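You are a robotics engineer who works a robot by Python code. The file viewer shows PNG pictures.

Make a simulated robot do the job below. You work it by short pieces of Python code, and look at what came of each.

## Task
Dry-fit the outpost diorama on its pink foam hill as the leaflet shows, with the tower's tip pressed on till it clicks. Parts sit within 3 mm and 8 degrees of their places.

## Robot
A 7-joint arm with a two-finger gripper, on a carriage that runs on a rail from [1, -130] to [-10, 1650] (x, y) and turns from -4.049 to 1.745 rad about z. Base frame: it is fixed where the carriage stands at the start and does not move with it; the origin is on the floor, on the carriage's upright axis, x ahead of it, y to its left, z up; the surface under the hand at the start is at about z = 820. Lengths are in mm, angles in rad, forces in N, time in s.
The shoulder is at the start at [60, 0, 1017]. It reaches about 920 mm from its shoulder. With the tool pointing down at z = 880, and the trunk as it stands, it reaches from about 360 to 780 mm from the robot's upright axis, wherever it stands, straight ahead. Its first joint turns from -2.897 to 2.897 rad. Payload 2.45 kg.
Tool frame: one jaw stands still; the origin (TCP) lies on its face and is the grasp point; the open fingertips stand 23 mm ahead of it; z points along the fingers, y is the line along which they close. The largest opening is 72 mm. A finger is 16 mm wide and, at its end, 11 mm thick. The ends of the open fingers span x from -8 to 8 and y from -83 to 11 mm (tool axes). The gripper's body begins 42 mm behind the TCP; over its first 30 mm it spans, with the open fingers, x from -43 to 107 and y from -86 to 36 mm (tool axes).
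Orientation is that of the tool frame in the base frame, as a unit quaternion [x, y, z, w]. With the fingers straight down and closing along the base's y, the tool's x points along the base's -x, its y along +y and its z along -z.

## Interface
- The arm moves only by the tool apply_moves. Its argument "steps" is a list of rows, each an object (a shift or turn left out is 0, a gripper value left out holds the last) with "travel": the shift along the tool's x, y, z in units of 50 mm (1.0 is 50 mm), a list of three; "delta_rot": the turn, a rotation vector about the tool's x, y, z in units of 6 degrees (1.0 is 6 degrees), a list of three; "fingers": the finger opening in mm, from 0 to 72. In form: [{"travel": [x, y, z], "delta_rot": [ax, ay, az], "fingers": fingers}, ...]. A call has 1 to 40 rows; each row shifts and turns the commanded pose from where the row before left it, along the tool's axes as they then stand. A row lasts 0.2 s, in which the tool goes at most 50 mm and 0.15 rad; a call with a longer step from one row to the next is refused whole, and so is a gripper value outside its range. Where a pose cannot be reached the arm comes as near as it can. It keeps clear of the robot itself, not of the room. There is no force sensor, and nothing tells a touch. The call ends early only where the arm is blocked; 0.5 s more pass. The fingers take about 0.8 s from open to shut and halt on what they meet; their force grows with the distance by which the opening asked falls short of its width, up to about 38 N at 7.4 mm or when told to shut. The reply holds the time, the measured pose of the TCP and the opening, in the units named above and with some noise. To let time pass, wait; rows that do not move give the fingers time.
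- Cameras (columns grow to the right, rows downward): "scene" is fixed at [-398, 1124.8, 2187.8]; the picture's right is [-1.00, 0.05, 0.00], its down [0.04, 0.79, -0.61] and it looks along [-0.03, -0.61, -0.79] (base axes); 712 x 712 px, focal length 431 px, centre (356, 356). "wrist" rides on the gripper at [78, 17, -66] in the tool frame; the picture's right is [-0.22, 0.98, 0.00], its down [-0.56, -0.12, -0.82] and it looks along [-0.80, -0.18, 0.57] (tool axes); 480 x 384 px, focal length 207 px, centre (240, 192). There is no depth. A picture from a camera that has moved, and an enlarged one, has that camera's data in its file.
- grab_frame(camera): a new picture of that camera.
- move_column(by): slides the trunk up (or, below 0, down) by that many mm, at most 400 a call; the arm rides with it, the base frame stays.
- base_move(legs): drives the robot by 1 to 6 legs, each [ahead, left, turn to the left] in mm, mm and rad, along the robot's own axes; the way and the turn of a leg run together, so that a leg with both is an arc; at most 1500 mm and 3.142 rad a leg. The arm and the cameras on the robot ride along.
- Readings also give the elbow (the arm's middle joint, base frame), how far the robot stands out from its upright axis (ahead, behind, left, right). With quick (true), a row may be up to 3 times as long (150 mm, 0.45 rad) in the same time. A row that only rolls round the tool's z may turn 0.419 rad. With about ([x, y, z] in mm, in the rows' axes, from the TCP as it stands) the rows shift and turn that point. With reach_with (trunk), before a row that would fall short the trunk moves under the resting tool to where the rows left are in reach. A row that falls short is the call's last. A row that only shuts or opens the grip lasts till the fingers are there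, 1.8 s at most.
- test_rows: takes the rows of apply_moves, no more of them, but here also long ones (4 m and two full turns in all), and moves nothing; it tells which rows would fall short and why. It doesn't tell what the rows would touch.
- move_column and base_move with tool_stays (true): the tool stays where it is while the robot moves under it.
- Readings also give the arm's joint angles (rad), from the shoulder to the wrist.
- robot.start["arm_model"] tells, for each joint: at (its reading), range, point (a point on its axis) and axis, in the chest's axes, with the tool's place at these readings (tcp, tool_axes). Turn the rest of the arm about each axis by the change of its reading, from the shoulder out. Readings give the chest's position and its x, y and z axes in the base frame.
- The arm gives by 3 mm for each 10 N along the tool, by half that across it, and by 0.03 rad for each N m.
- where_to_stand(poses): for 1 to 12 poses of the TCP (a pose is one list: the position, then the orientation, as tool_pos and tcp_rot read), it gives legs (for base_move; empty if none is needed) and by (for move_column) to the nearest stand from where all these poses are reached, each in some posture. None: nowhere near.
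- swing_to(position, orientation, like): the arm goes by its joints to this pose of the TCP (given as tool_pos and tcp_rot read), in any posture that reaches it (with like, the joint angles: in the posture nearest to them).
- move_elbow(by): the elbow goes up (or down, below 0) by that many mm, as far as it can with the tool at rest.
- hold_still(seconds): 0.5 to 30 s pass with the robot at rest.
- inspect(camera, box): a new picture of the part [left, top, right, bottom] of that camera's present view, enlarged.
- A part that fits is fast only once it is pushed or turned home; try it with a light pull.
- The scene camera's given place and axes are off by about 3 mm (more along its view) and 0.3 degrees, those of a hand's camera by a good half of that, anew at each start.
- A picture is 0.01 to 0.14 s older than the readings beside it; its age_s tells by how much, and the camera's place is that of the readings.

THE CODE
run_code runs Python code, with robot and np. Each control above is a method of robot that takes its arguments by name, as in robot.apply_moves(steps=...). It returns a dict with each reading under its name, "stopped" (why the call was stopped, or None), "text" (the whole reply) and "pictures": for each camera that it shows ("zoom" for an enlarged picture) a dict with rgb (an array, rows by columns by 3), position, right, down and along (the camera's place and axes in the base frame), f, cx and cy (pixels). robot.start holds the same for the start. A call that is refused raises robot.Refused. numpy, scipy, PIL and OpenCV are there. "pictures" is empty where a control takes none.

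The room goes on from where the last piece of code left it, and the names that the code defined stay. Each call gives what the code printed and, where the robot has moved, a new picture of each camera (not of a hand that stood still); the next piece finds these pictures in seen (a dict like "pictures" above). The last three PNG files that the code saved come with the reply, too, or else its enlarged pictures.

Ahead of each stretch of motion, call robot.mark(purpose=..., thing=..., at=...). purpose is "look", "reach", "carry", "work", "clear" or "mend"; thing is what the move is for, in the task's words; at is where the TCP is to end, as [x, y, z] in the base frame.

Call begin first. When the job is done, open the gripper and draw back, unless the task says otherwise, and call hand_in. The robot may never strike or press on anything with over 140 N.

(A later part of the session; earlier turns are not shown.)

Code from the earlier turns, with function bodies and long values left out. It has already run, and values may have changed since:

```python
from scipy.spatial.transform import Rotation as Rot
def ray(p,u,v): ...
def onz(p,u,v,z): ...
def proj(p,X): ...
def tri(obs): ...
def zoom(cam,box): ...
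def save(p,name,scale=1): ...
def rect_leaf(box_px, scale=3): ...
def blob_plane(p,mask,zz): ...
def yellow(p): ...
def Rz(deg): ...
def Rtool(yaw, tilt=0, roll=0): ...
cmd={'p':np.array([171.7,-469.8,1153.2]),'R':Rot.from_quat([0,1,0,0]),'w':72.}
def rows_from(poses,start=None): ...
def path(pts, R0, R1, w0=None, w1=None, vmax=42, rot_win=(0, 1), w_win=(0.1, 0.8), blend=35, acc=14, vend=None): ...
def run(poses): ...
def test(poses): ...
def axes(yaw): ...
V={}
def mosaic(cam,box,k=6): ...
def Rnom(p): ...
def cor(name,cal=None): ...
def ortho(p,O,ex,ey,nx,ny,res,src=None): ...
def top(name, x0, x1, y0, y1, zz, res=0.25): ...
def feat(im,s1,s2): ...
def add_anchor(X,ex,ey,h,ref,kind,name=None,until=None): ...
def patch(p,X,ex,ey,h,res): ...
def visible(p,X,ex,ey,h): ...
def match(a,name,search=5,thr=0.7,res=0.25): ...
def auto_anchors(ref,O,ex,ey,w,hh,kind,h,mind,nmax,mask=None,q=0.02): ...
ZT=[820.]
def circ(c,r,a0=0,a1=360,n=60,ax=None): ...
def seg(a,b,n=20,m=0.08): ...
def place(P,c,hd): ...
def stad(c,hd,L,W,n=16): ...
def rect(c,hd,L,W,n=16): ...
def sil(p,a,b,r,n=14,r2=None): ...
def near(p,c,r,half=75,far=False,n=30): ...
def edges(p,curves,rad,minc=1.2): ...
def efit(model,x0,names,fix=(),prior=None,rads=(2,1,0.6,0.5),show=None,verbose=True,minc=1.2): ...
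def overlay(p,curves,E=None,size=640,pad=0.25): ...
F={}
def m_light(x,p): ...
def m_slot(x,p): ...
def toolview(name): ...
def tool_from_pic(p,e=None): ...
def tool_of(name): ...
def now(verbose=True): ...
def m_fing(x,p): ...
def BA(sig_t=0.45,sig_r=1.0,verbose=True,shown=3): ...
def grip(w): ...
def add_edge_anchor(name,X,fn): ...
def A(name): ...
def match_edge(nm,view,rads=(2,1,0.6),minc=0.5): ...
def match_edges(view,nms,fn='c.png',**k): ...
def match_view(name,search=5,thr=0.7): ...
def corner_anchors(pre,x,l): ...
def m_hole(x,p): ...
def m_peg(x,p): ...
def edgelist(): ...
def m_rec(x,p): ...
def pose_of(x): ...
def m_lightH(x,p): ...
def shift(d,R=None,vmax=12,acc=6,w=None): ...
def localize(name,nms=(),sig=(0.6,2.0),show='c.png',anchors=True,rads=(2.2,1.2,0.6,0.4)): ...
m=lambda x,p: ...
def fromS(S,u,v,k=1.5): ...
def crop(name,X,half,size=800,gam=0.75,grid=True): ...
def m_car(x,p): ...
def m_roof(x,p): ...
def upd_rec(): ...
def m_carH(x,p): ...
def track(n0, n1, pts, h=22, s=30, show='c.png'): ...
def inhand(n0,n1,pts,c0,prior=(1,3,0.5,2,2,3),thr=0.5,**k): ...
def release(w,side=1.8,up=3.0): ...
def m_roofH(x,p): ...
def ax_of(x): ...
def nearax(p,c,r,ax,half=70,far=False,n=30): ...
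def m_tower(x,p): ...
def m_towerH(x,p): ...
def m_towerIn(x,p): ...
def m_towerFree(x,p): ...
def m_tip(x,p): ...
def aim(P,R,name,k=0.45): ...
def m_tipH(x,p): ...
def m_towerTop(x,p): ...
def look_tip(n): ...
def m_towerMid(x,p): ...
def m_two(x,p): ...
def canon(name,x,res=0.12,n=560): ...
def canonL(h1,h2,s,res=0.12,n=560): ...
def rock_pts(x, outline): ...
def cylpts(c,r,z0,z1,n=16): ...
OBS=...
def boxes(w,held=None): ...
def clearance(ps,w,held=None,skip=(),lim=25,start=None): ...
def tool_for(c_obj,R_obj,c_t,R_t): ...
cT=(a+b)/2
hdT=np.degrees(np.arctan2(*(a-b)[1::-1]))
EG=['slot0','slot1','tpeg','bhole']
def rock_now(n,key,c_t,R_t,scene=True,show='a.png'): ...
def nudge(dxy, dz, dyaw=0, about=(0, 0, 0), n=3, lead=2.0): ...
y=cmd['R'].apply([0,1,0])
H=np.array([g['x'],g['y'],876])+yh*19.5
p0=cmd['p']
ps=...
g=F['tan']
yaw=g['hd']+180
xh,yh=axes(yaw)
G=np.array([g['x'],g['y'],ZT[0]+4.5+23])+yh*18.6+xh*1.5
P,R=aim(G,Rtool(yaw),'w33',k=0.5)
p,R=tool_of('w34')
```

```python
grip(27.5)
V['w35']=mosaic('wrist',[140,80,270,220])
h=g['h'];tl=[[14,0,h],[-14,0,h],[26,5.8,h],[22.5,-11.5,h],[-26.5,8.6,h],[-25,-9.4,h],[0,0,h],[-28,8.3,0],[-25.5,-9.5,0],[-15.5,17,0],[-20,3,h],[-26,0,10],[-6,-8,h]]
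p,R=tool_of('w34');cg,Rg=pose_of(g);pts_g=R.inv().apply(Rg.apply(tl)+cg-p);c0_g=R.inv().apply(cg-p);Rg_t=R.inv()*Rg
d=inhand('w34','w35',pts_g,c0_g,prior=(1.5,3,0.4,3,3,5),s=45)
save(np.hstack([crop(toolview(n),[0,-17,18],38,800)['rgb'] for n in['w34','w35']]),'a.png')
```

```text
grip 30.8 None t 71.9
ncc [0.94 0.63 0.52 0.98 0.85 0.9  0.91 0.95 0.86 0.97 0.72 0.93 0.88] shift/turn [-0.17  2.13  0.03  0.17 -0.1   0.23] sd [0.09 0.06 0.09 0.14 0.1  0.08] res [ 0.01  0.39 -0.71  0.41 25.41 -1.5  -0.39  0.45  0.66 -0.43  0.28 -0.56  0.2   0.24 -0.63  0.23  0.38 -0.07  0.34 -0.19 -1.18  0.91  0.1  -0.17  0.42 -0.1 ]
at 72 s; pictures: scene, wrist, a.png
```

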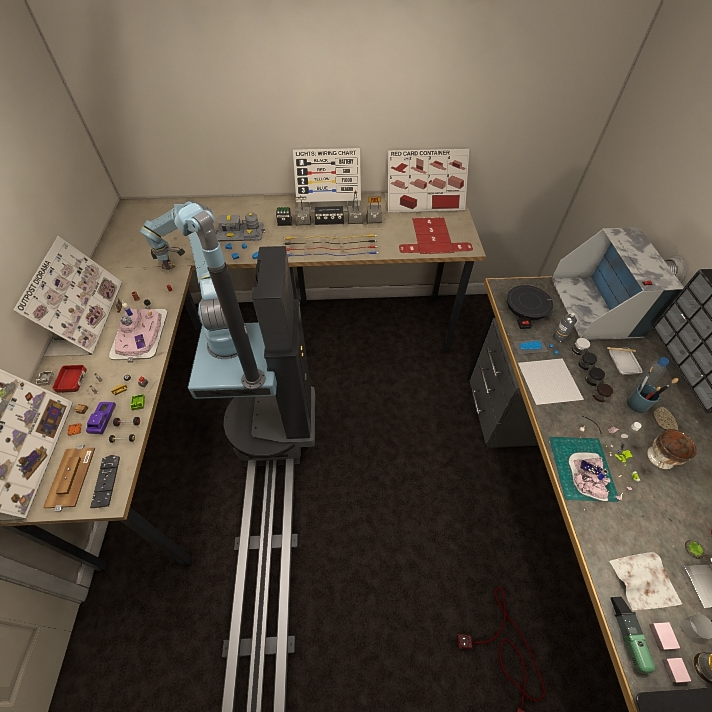

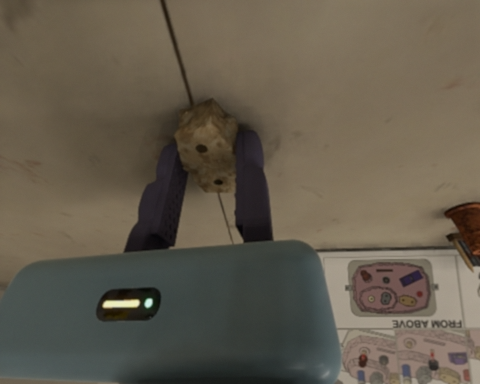

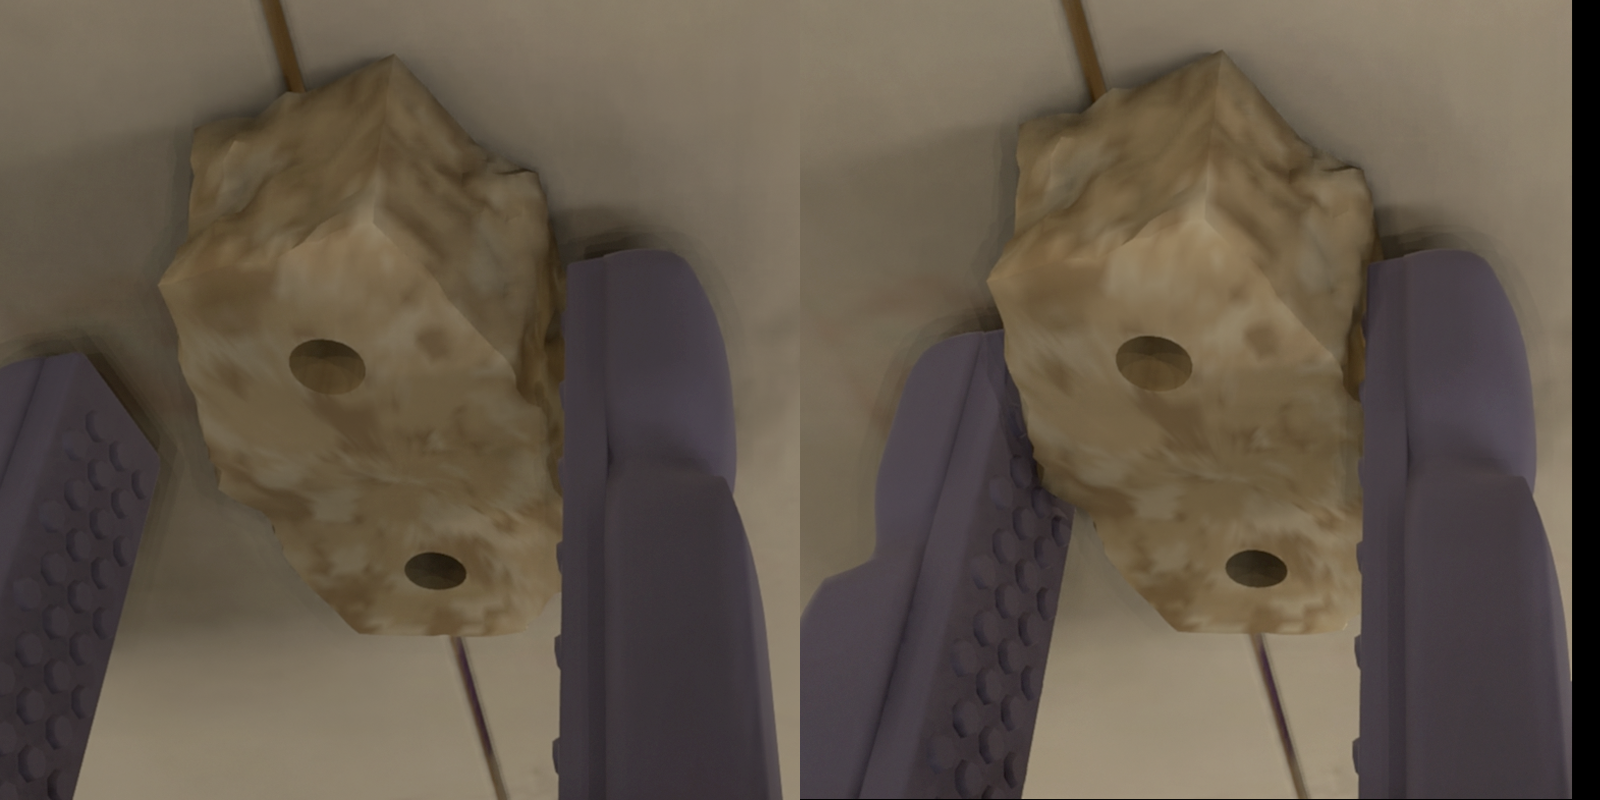

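```python
c_t=c0_g+d[:3];R_t=Rot.from_rotvec(np.radians(d[3:]))*Rg_t
a,b=A('tanB')['X'],A('tanA')['X'];cT=(a+b)/2;hdT=np.degrees(np.arctan2(*(a-b)[1::-1]));print(cT,hdT,np.linalg.norm(a-b))
MEAN=np.array([-0.9,-0.05,0.5])
H,RH=tool_for([cT[0],cT[1],870.5],Rz(hdT),c_t,R_t);H=H-MEAN
p0=cmd['p']
ps=path([p0,[p0[0],p0[1],930],[445,-215,1000],[H[0],H[1]-15,1000],[H[0],H[1],965],H],cmd['R'],RH,blend=[50,50,40,20],rot_win=(0.08,0.72),vmax=36)
held=([-29,-33,9],[27,1,29]);clearance(ps+[(H-[0,0,20],RH)],31,held);print(len(ps));test(ps)
```

```text
[482.91 -34.43 850.15] 78.2604582455776 27.95996082487982
{('tower', 'cam'): 20.9, ('tower', 'held'): 18.3, ('pegs', 'fix'): 13.1, ('pegs', 'mov'): 14.1, ('pegs', 'held'): 0.0, ('car', 'fix'): 14.3, ('upper', 'held'): 5.3, ('grey', 'held'): 21.1}
20
every row is in reach
at 72 s; pictures: scene, wrist
```

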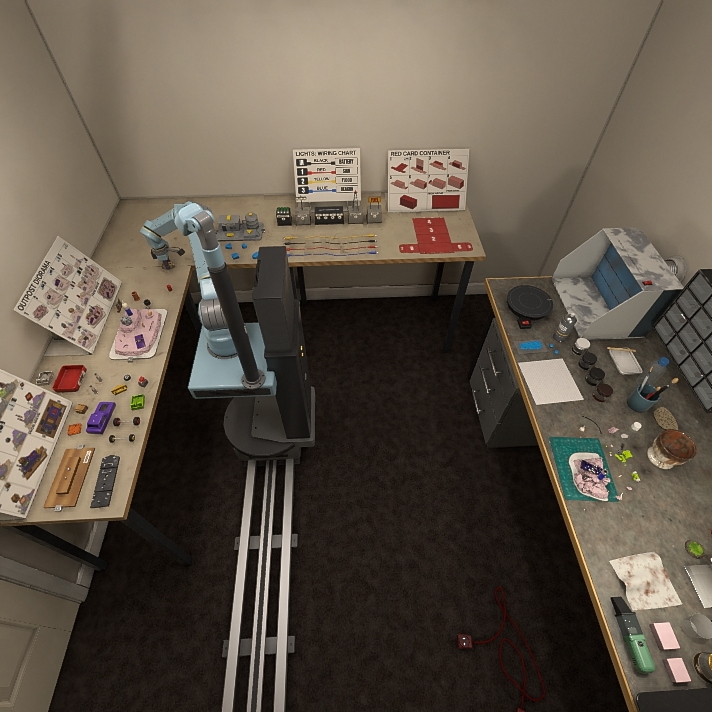

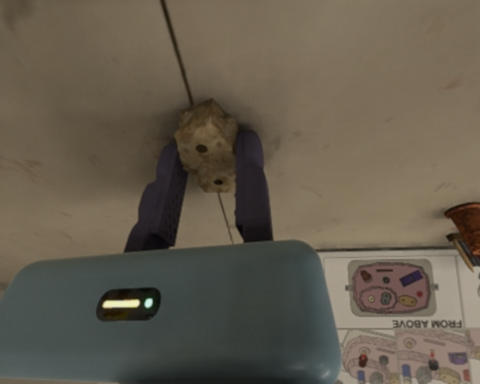

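```python
robot.mark(purpose='carry',thing="tan rock (leaflet step 7)",at=[H[0],H[1],879])
r=run(ps)
V['w36']=mosaic('wrist',[0,0,480,260]);V['s36']=mosaic('scene',[95,280,195,380])
save(V['w36'],'b.png',0.6)
EG2=['tpeg','bhole']
localize('w36',EG2,show=None)
d2=inhand('w34','w36',pts_g,c0_g,prior=(1.5,3,0.6,3,3,5),s=45)
c_t=c0_g+d2[:3];R_t=Rot.from_rotvec(np.radians(d2[3:]))*Rg_t
c,hd=rock_now('36','tan',c_t,R_t);print('target',cT,hdT)
```

```text
t 76.3 stopped None pos [467.5, -31.3, 898.7] err [-0.4   1.71 -0.2 ] rot err deg [ 0.07 -0.08 -0.12] w 30.8 q [0.866, 0.824, 1.094, 2.169, -1.318, 0.993, -0.719]
w36 n 20 e [ 0.26 -1.07 -0.35 -0.06 -2.74  0.88] med 0.39 tool [467.6  -31.73 899.24] off [-0.3   1.28  0.34] rot off [-0.04 -0.03 -0.01]
ncc [0.94 0.62 0.48 0.97 0.47 0.31 0.86 0.69 0.46 0.78 0.71 0.84 0.8 ] shift/turn [-0.14  2.08  0.06  0.32  0.05  0.16] sd [0.18 0.09 0.15 0.22 0.18 0.11] res [ 0.21 -0.18 -1.35  0.88 -0.44  0.4   0.45 -0.11 28.17  1.12 -0.36 -1.49 -0.45  0.43  1.21 -1.52  0.43 -0.19]
by hand: foot [483.56 -33.16 870.32] hd 78.32 lean [-0.15  0.21]
x=483.67(0.08) y=-33.13(0.10) z=870.31(0.11) hd=78.24(0.19) | n 141 med 0.51
target [482.91 -34.43 850.15] 78.2604582455776
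at 76 s; pictures: scene, wrist, b.png, a.png
```

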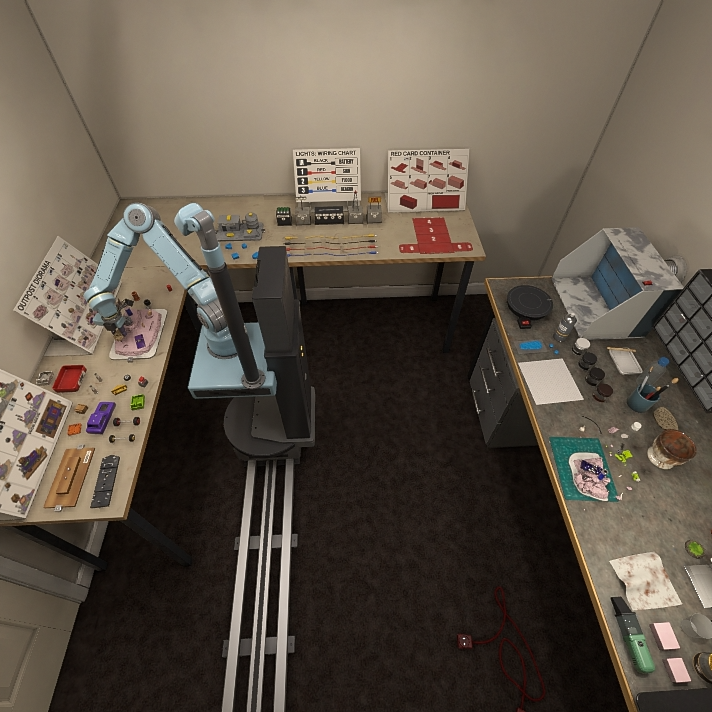

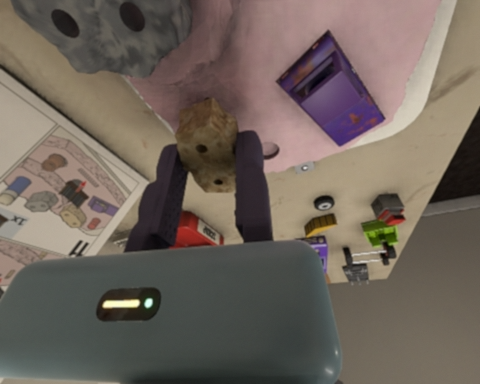

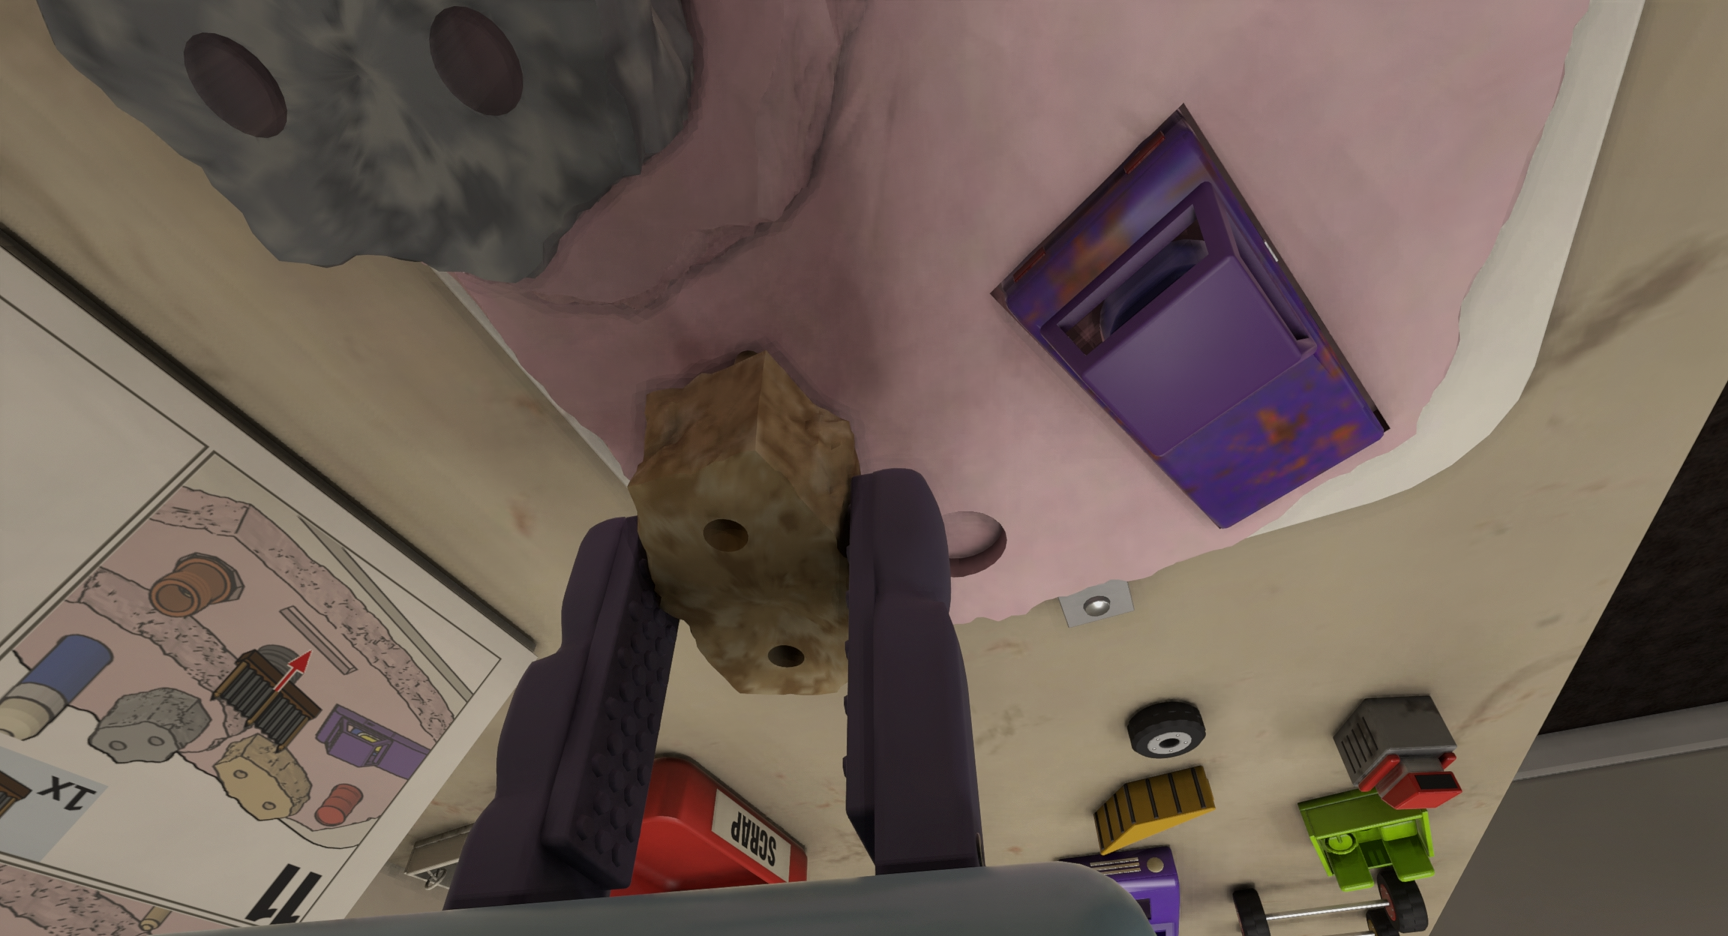

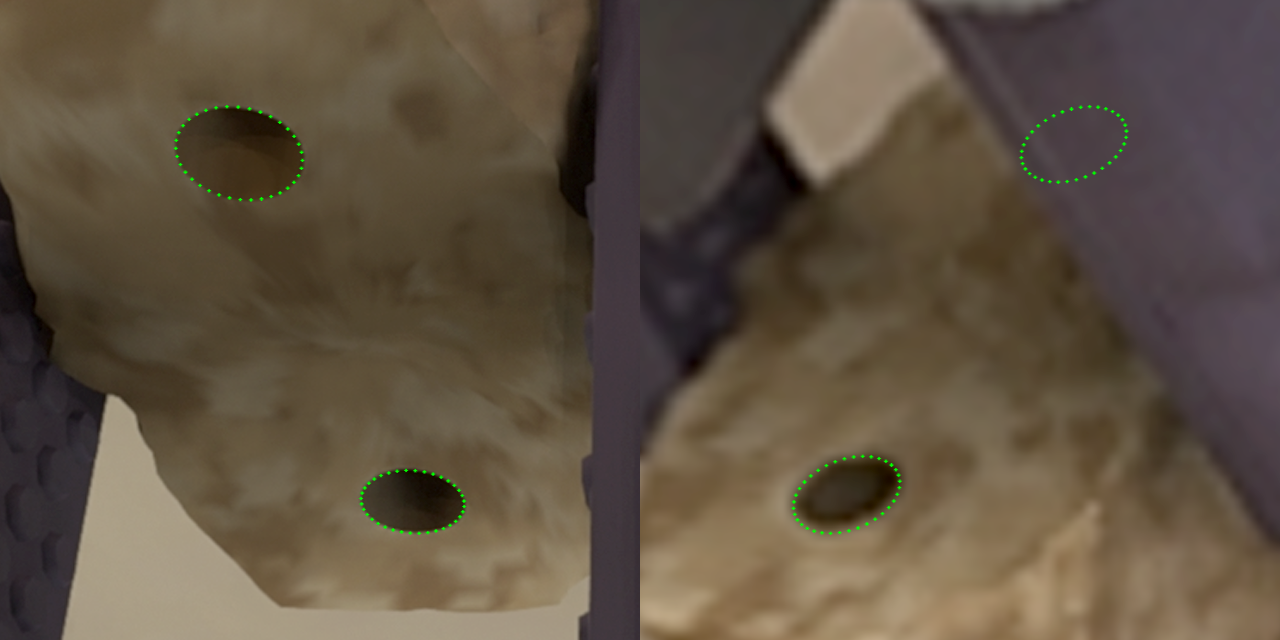

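```python
A('tpeg')['obs'].pop('w36',None)
EG2=['rec2','rec3','bhole']
localize('w36',EG2,show=None);c,hd=rock_now('36','tan',c_t,R_t,scene=False)
e=cT[:2]-c[:2];print(e)
nudge(e*[0.8,0.7],-4.9,0,about=c_t)
V['w37']=mosaic('wrist',[0,0,480,260]);V['s37']=mosaic('scene',[95,280,195,380])
localize('w37',EG2,show='c.png');c,hd=rock_now('37','tan',c_t,R_t)
```

```text
w36 n 21 e [ 0.35 -1.1  -0.36  0.01 -2.61  1.12] med 0.31 tool [467.66 -31.75 899.23] off [-0.24  1.26  0.34] rot off [-0.04 -0.02  0.01]
by hand: foot [483.62 -33.17 870.31] hd 78.34 lean [-0.15  0.21]
[-0.71 -1.26]
t 77.1 stopped None pos [467.9, -35.5, 893.9] err [ 0.57 -1.61 -0.1 ] rot err deg [-0.    0.01 -0.12] w 30.8 q [0.866, 0.829, 1.084, 2.173, -1.326, 0.986, -0.716]
w37 n 20 e [ 0.52 -0.29  0.17  2.29 -1.43  2.35] med 0.47 tool [466.79 -34.35 895.42] off [-0.54 -0.46  1.42] rot off [-0.04  0.04 -0.02]
by hand: foot [482.71 -35.78 866.48] hd 78.31 lean [-0.08  0.2 ]
x=482.76(0.07) y=-35.83(0.09) z=866.55(0.10) hd=78.27(0.18) | n 134 med 0.44
at 77 s; pictures: scene, wrist, c.png, a.png
```

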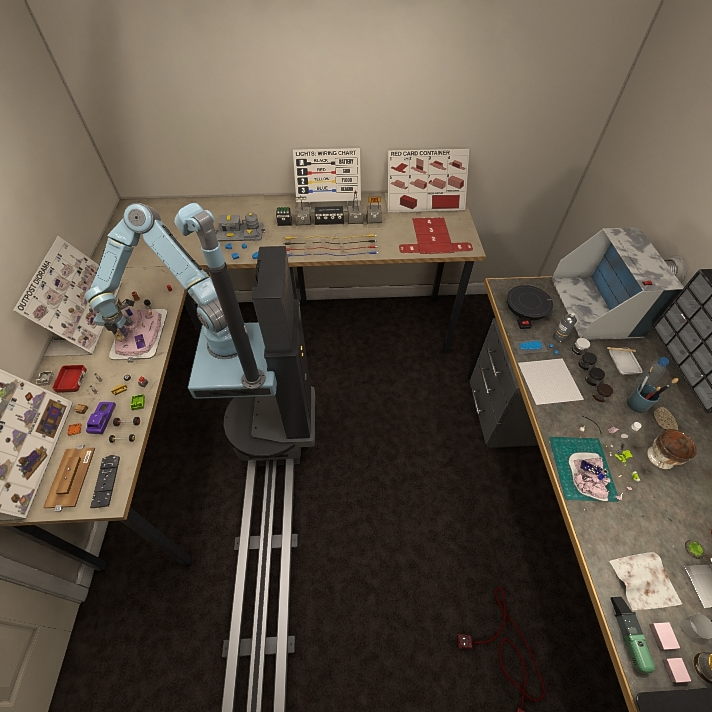

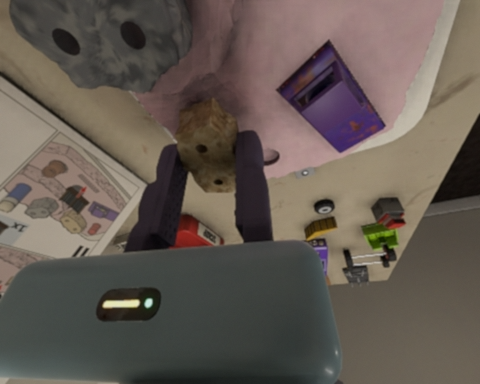

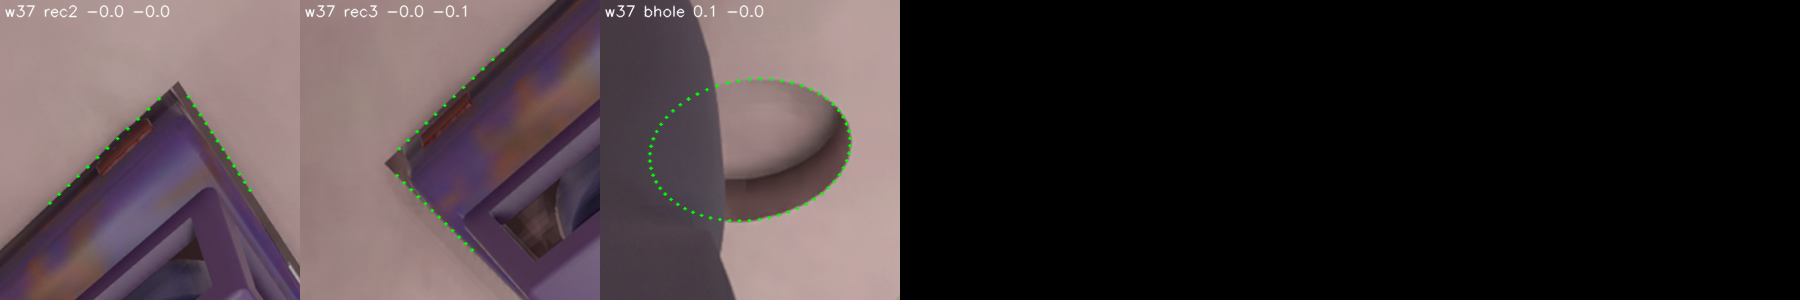

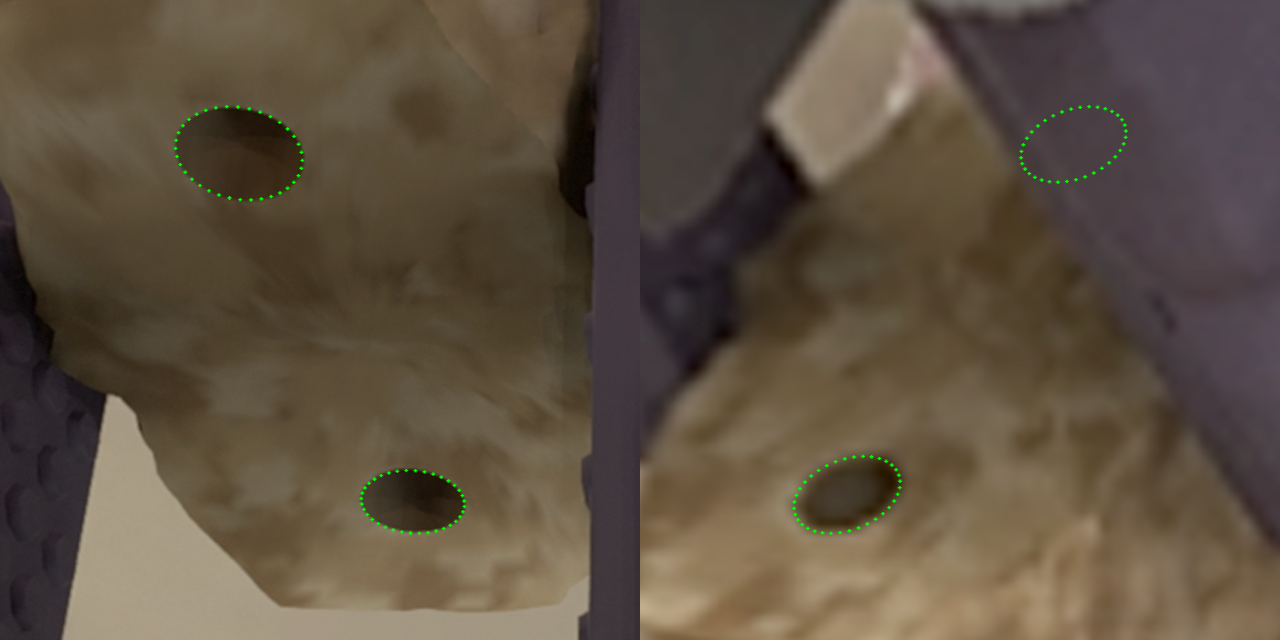

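```python
p0=cmd['p'].copy();R=cmd['R'];d=np.array([0.15,1.25,0])
r=run([(p0+d+[0,0,-0.4],R),(p0+d+[0,0,-1.8],R),(p0+d+[0,0,-4.5],R)])
V['w38']=mosaic('wrist',[0,0,480,260]);V['s38']=mosaic('scene',[95,280,195,380])
localize('w38',EG2,show=None);c,hd=rock_now('38','tan',c_t,R_t)
d3=inhand('w37','w38',pts_g,c0_g,prior=(1.5,3,2,3,3,5),s=20)
```

```text
t 78.0 stopped None pos [468.5, -33.6, 888.8] err [ 1.02 -0.96 -0.7 ] rot err deg [ 0.07 -0.08 -0.12] w 30.8 q [0.857, 0.838, 1.072, 2.176, -1.337, 0.976, -0.7]
w38 n 16 e [ 0.02 -0.33 -0.12  1.12  0.76 -0.14] med 0.28 tool [466.85 -33.33 890.18] off [-0.63 -0.69  0.68] rot off [-0.01  0.03  0.02]
by hand: foot [482.78 -34.74 861.24] hd 78.35 lean [-0.09  0.18]
x=482.67(0.07) y=-35.03(0.08) z=861.59(0.10) hd=78.20(0.19) | n 136 med 0.56
ncc [0.84 0.87 0.95 0.97 0.91 0.89 0.91 0.83 0.73 0.86 0.75 0.93 0.86] shift/turn [-0.06  0.02  0.06 -0.14 -0.07 -0.03] sd [0.11 0.06 0.11 0.14 0.11 0.08] res [  0.32   0.41   0.07  -0.28   1.33  -0.06  -0.22  -0.19   0.15   0.01  27.9  -21.35  -0.11  -0.32   0.29   0.01  -1.14   0.59   0.05   0.5   -0.11   0.8
   0.44  -0.18  -1.95  -1.57]
at 78 s; pictures: scene, wrist, a.png
```

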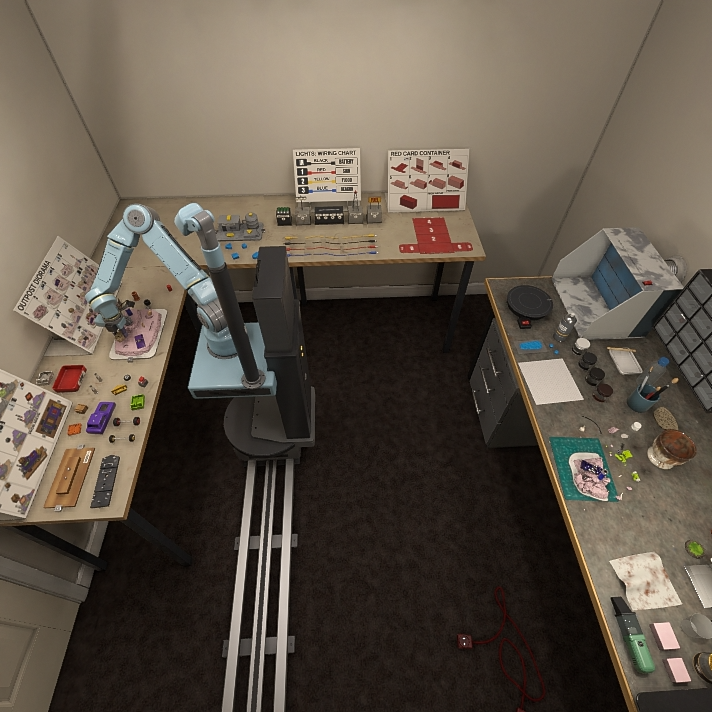

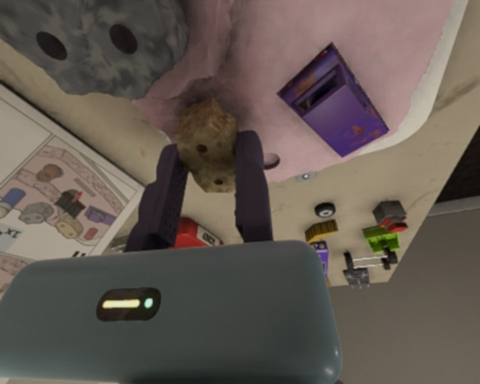

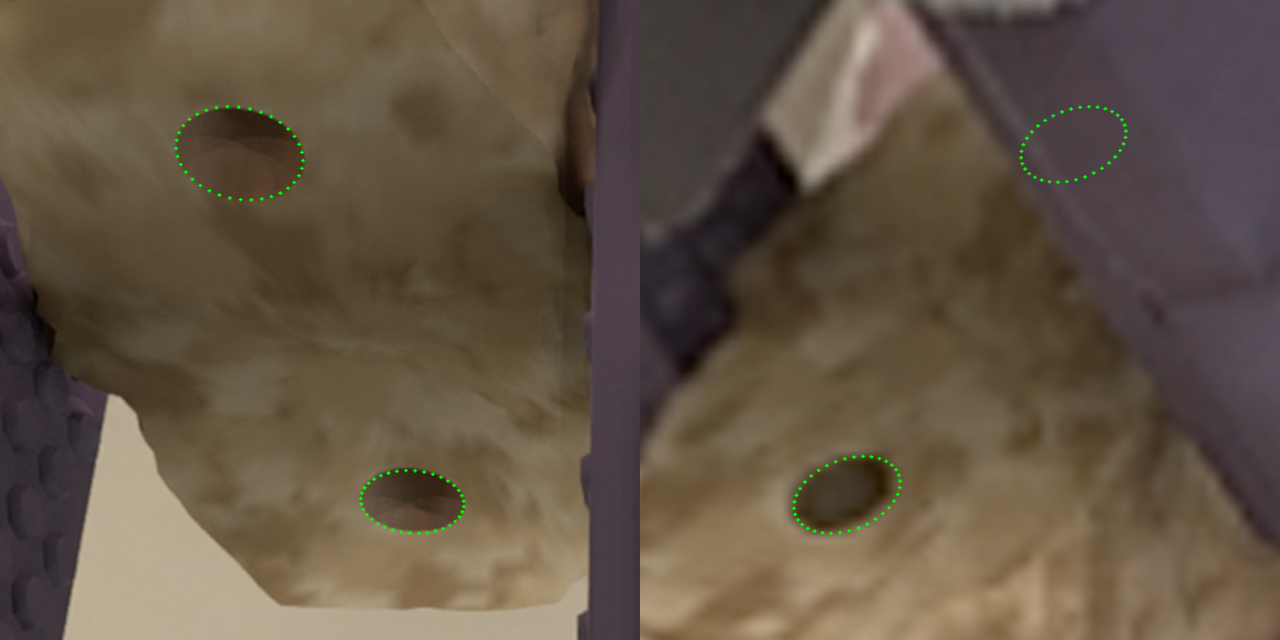

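```python
shift([0.15,0.4,-11.8],vmax=4.5,acc=3)
robot.mark(purpose='clear',thing="tan rock (leaflet step 7)",at=(cmd['p']+[-3,0.5,16]).tolist())
y=cmd['R'].apply([0,1,0]);P=cmd['p'].copy();R=cmd['R']
r=run([(P+[0,0,0.3],R,39),(P+y*1.2+[0,0,0.6],R,39),(P+y*2.6+[0,0,2],R,39),(P+y*3+[0,0,8],R,39),(P+y*3+[0,0,16],R,39)])
V['w39']=mosaic('wrist',[0,0,480,260]);V['s39']=mosaic('scene',[95,265,200,375])
localize('w39',EG2,show=None)
x=efit(m_two,dict(F['tan'],x=cT[0],y=cT[1],z=850.1,hd=hdT),['w39','s39'],fix=['s','h','r'],rads=(1,0.7,0.5,0.35),show='a.png',minc=0.5)
def m_barrel(x,p):
    c=np.array([x['x'],x['y'],x['z']]);up=ax_of(x)
    return [nearax(p,c+up*x['h'],x['r'],up,85,far=True),nearax(p,c+up*x['h'],x['r'],up,70),nearax(p,c+up*0.2,x['r'],up,70)]+sil(p,c+up*10.5,c+up*15.5,x['rb'],8)
F['barrel']=efit(m_barrel,dict(x=368.5,y=-340.4,z=ZT[0],h=25.7,r=8.8,rb=8.4),['s0','w13','w14','w20','w21'],fix=['z'],rads=(1.5,0.8,0.5,0.35),show='b.png')
```

```text
t 79.1 stopped None pos [469.2, -31.5, 878.7] err [1.57 0.74 1.  ] rot err deg [ 0.07 -0.08 -0.12] w 30.8 q [0.838, 0.853, 1.045, 2.178, -1.363, 0.955, -0.67]
t 80.7 stopped None pos [464.6, -31.3, 893.0] err [-0.09  0.35 -0.7 ] rot err deg [-0.    0.01 -0.12] w 38.7 q [0.866, 0.826, 1.089, 2.183, -1.328, 0.983, -0.703]
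w39 n 20 e [ 0.02 -0.78  0.5   1.23  1.19  0.44] med 0.33 tool [463.98 -31.93 894.57] off [-0.71 -0.29  0.86] rot off [-0.05 -0.01  0.04]
x=483.55(0.07) y=-34.11(0.08) z=850.09(0.11) hd=78.25(0.19) | n 148 med 0.57
x=368.17(0.03) y=-340.30(0.04) h=26.48(0.05) r=8.50(0.03) rb=8.56(0.04) | n 501 med 0.96
at 81 s; pictures: scene, wrist, a.png
```

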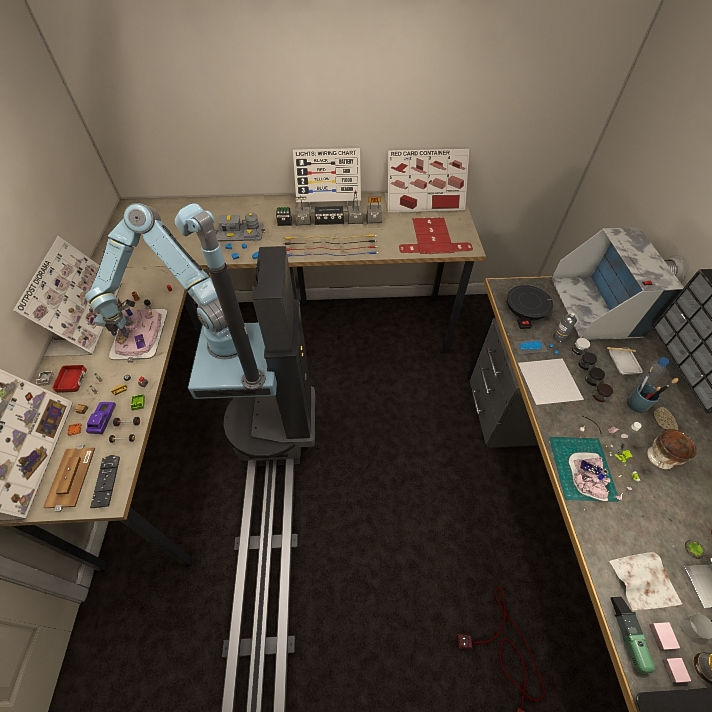

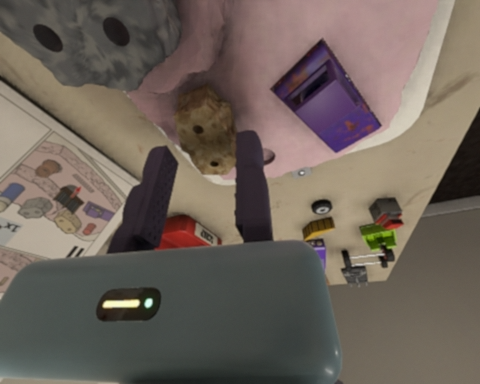

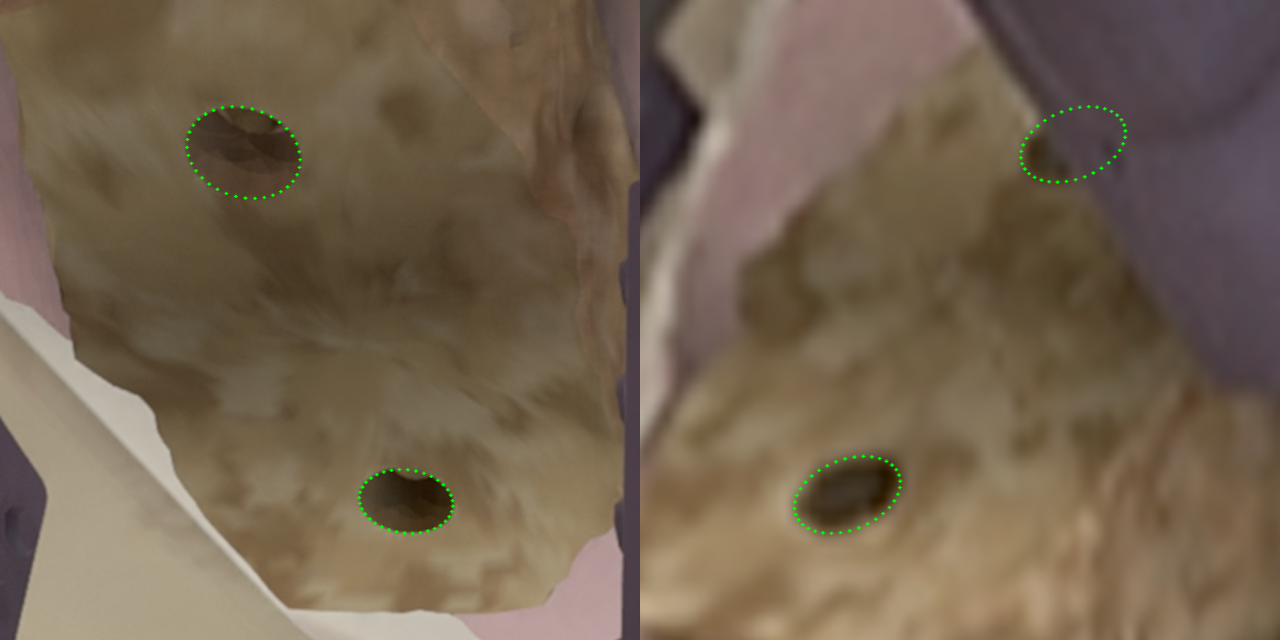

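```python
OBS['tan']=place(np.array([[a,b,h] for a in np.arange(-27,28,3) for b in np.arange(-16,17.1,3) for h in(6,13,19) if abs(b)<=17-max(0,abs(a)-16)*0.7]),[483.5,-34.1,850],78.3)
OBS['pegs']=np.vstack([cylpts(A('tpeg')['X'],3.7,850,874,8),cylpts([400,-161],9,850,876)])
B=F['barrel'];yaw=280;xh,yh=axes(yaw);MEAN=np.array([-0.55,-0.25,0.6])
H=np.array([B['x'],B['y'],880])+yh*10.6-MEAN
robot.mark(purpose='reach',thing="red barrel (leaflet step 8)",at=[H[0],H[1],857])
p0=cmd['p']
ps=path([p0,[p0[0],p0[1],950],[405,-125,955],[H[0],H[1],930],H],cmd['R'],Rtool(yaw),blend=[35,50,35],rot_win=(0.45,0.95),vmax=38,w1=28,w_win=(0.2,1))
clearance(ps,39,skip=['barrel']);test(ps)
```

```text
{('tower', 'mov'): 5.9, ('car', 'fix'): 19.8, ('tan', 'fix'): 4.8, ('tan', 'mov'): 5.9}
every row is in reach
at 81 s; pictures: scene, wrist
```

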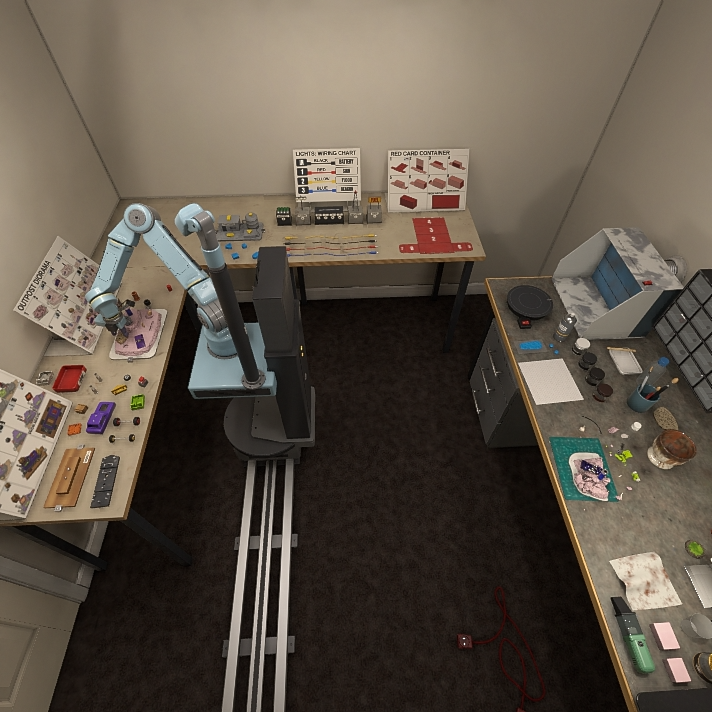

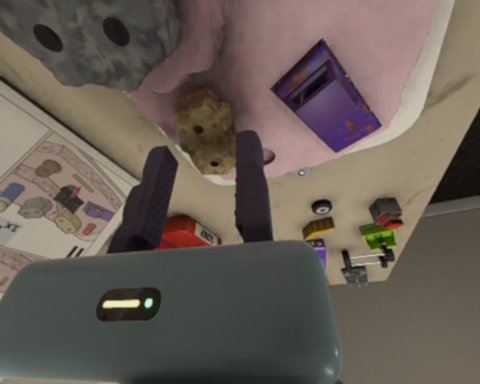

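```python
ps=path([p0,[p0[0],p0[1],950],[388,-115,962],[H[0],H[1],930],H],cmd['R'],Rtool(yaw),blend=[35,50,35],rot_win=(0.45,0.95),vmax=38,w1=28,w_win=(0.15,1))
clearance(ps,39,skip=['barrel']);r=run(ps)
V['w40']=mosaic('wrist',[0,0,480,260]);save(V['w40'],'a.png',0.6)
localize('w40')
F['barrel']=efit(m_barrel,dict(B,r=8.8,h=26),['s0','w13','w20','w40'],fix=['z'],rads=(0.45,0.3),show='b.png')
```

```text
{('tower', 'mov'): 22.3, ('car', 'fix'): 19.8, ('tan', 'fix'): 4.9, ('tan', 'mov'): 5.9}
t 84.0 stopped None pos [358.1, -341.0, 879.9] err [-0.18  0.9   0.5 ] rot err deg [-0.01  0.16 -0.18] w 27.7 q [1.587, 0.935, 1.075, 2.026, -1.388, 1.08, -1.922]
w40 n 23 e [ 0.85  0.7   0.52 -1.31 -0.8  -0.06] med 0.67 tool [ 357.18 -341.27  879.95] off [-1.1   0.62  0.55] rot off [-0.2   0.01 -0.18]
x=368.22(0.03) y=-340.42(0.04) h=26.31(0.07) r=8.53(0.03) rb=8.54(0.04) | n 395 med 0.83
at 84 s; pictures: scene, wrist, a.png
```

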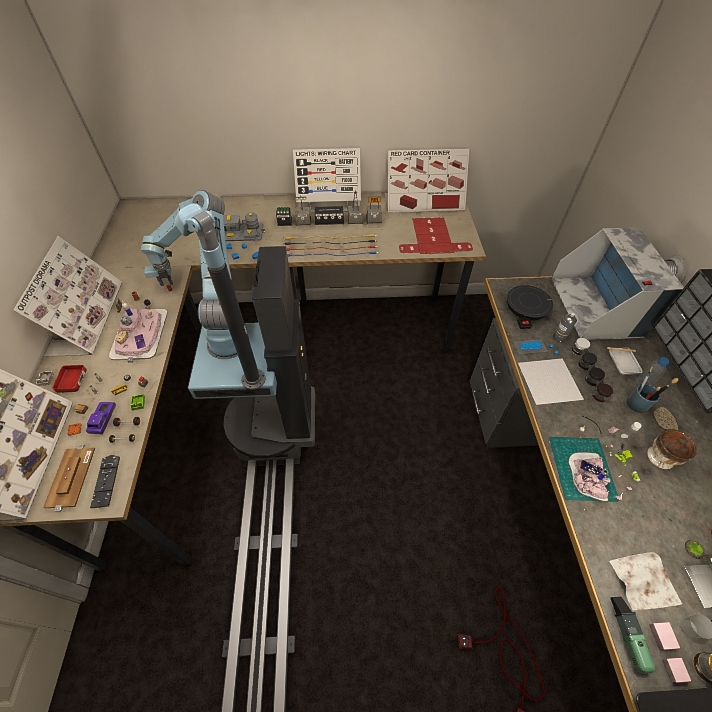

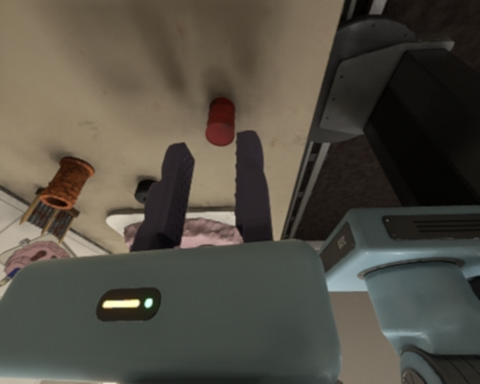

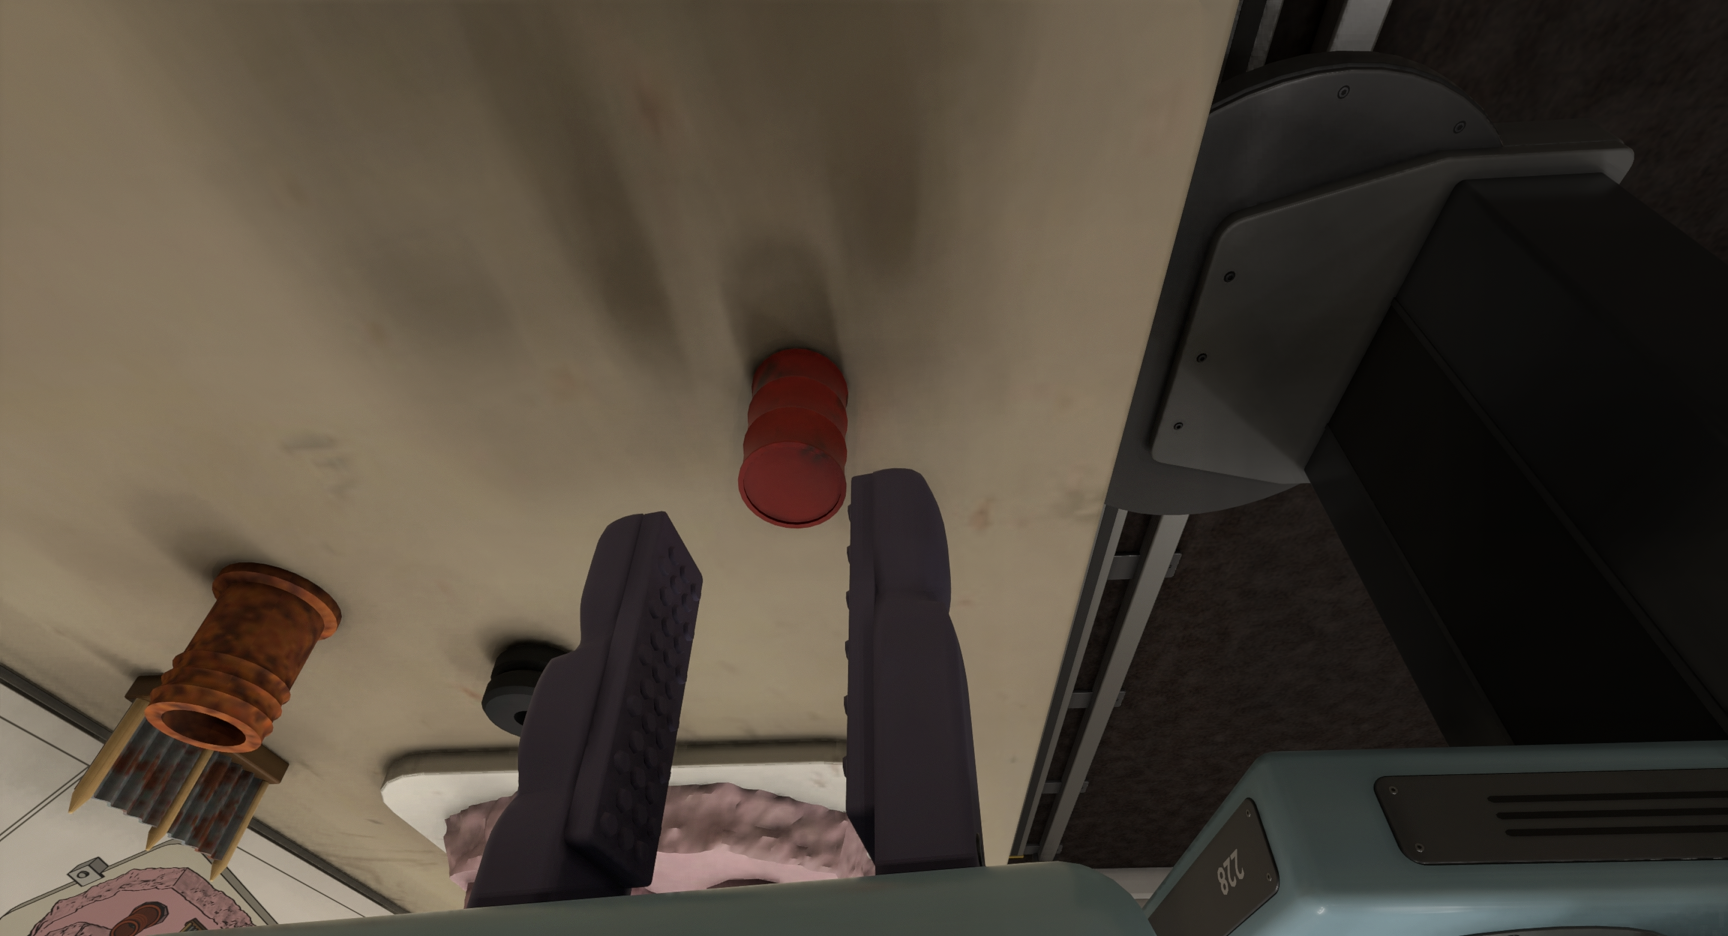

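```python
B=F['barrel'];G=np.array([B['x'],B['y'],ZT[0]+12+23])+yh*10.3
P,R=aim(G,Rtool(yaw),'w40',k=0.3)
r=run(path([cmd['p'],P+[0,0,16],P],cmd['R'],R,vmax=14,acc=7,blend=5))
V['w41']=mosaic('wrist',[0,0,400,260])
localize('w41')
p,R=tool_of('w41');b0=R.inv().apply([B['x'],B['y'],ZT[0]]-p);print(b0)
save(crop(toolview('w41'),[0,-9,20],30,800),'a.png')
```

```text
t 85.3 stopped None pos [358.4, -342.5, 855.3] err [-0.39 -0.28 -0.33] rot err deg [-0.28  0.09  0.12] w 27.7 q [1.571, 0.984, 1.049, 2.03, -1.447, 1.061, -1.881]
w41 n 14 e [-0.78 -0.28 -0.4  -0.82 -0.5   1.32] med 0.34 tool [ 357.77 -342.13  856.44] off [-1.02  0.09  0.81] rot off [-0.31  0.06  0.11]
[  0.12 -10.63  35.21]
at 85 s; pictures: scene, wrist, a.png
```

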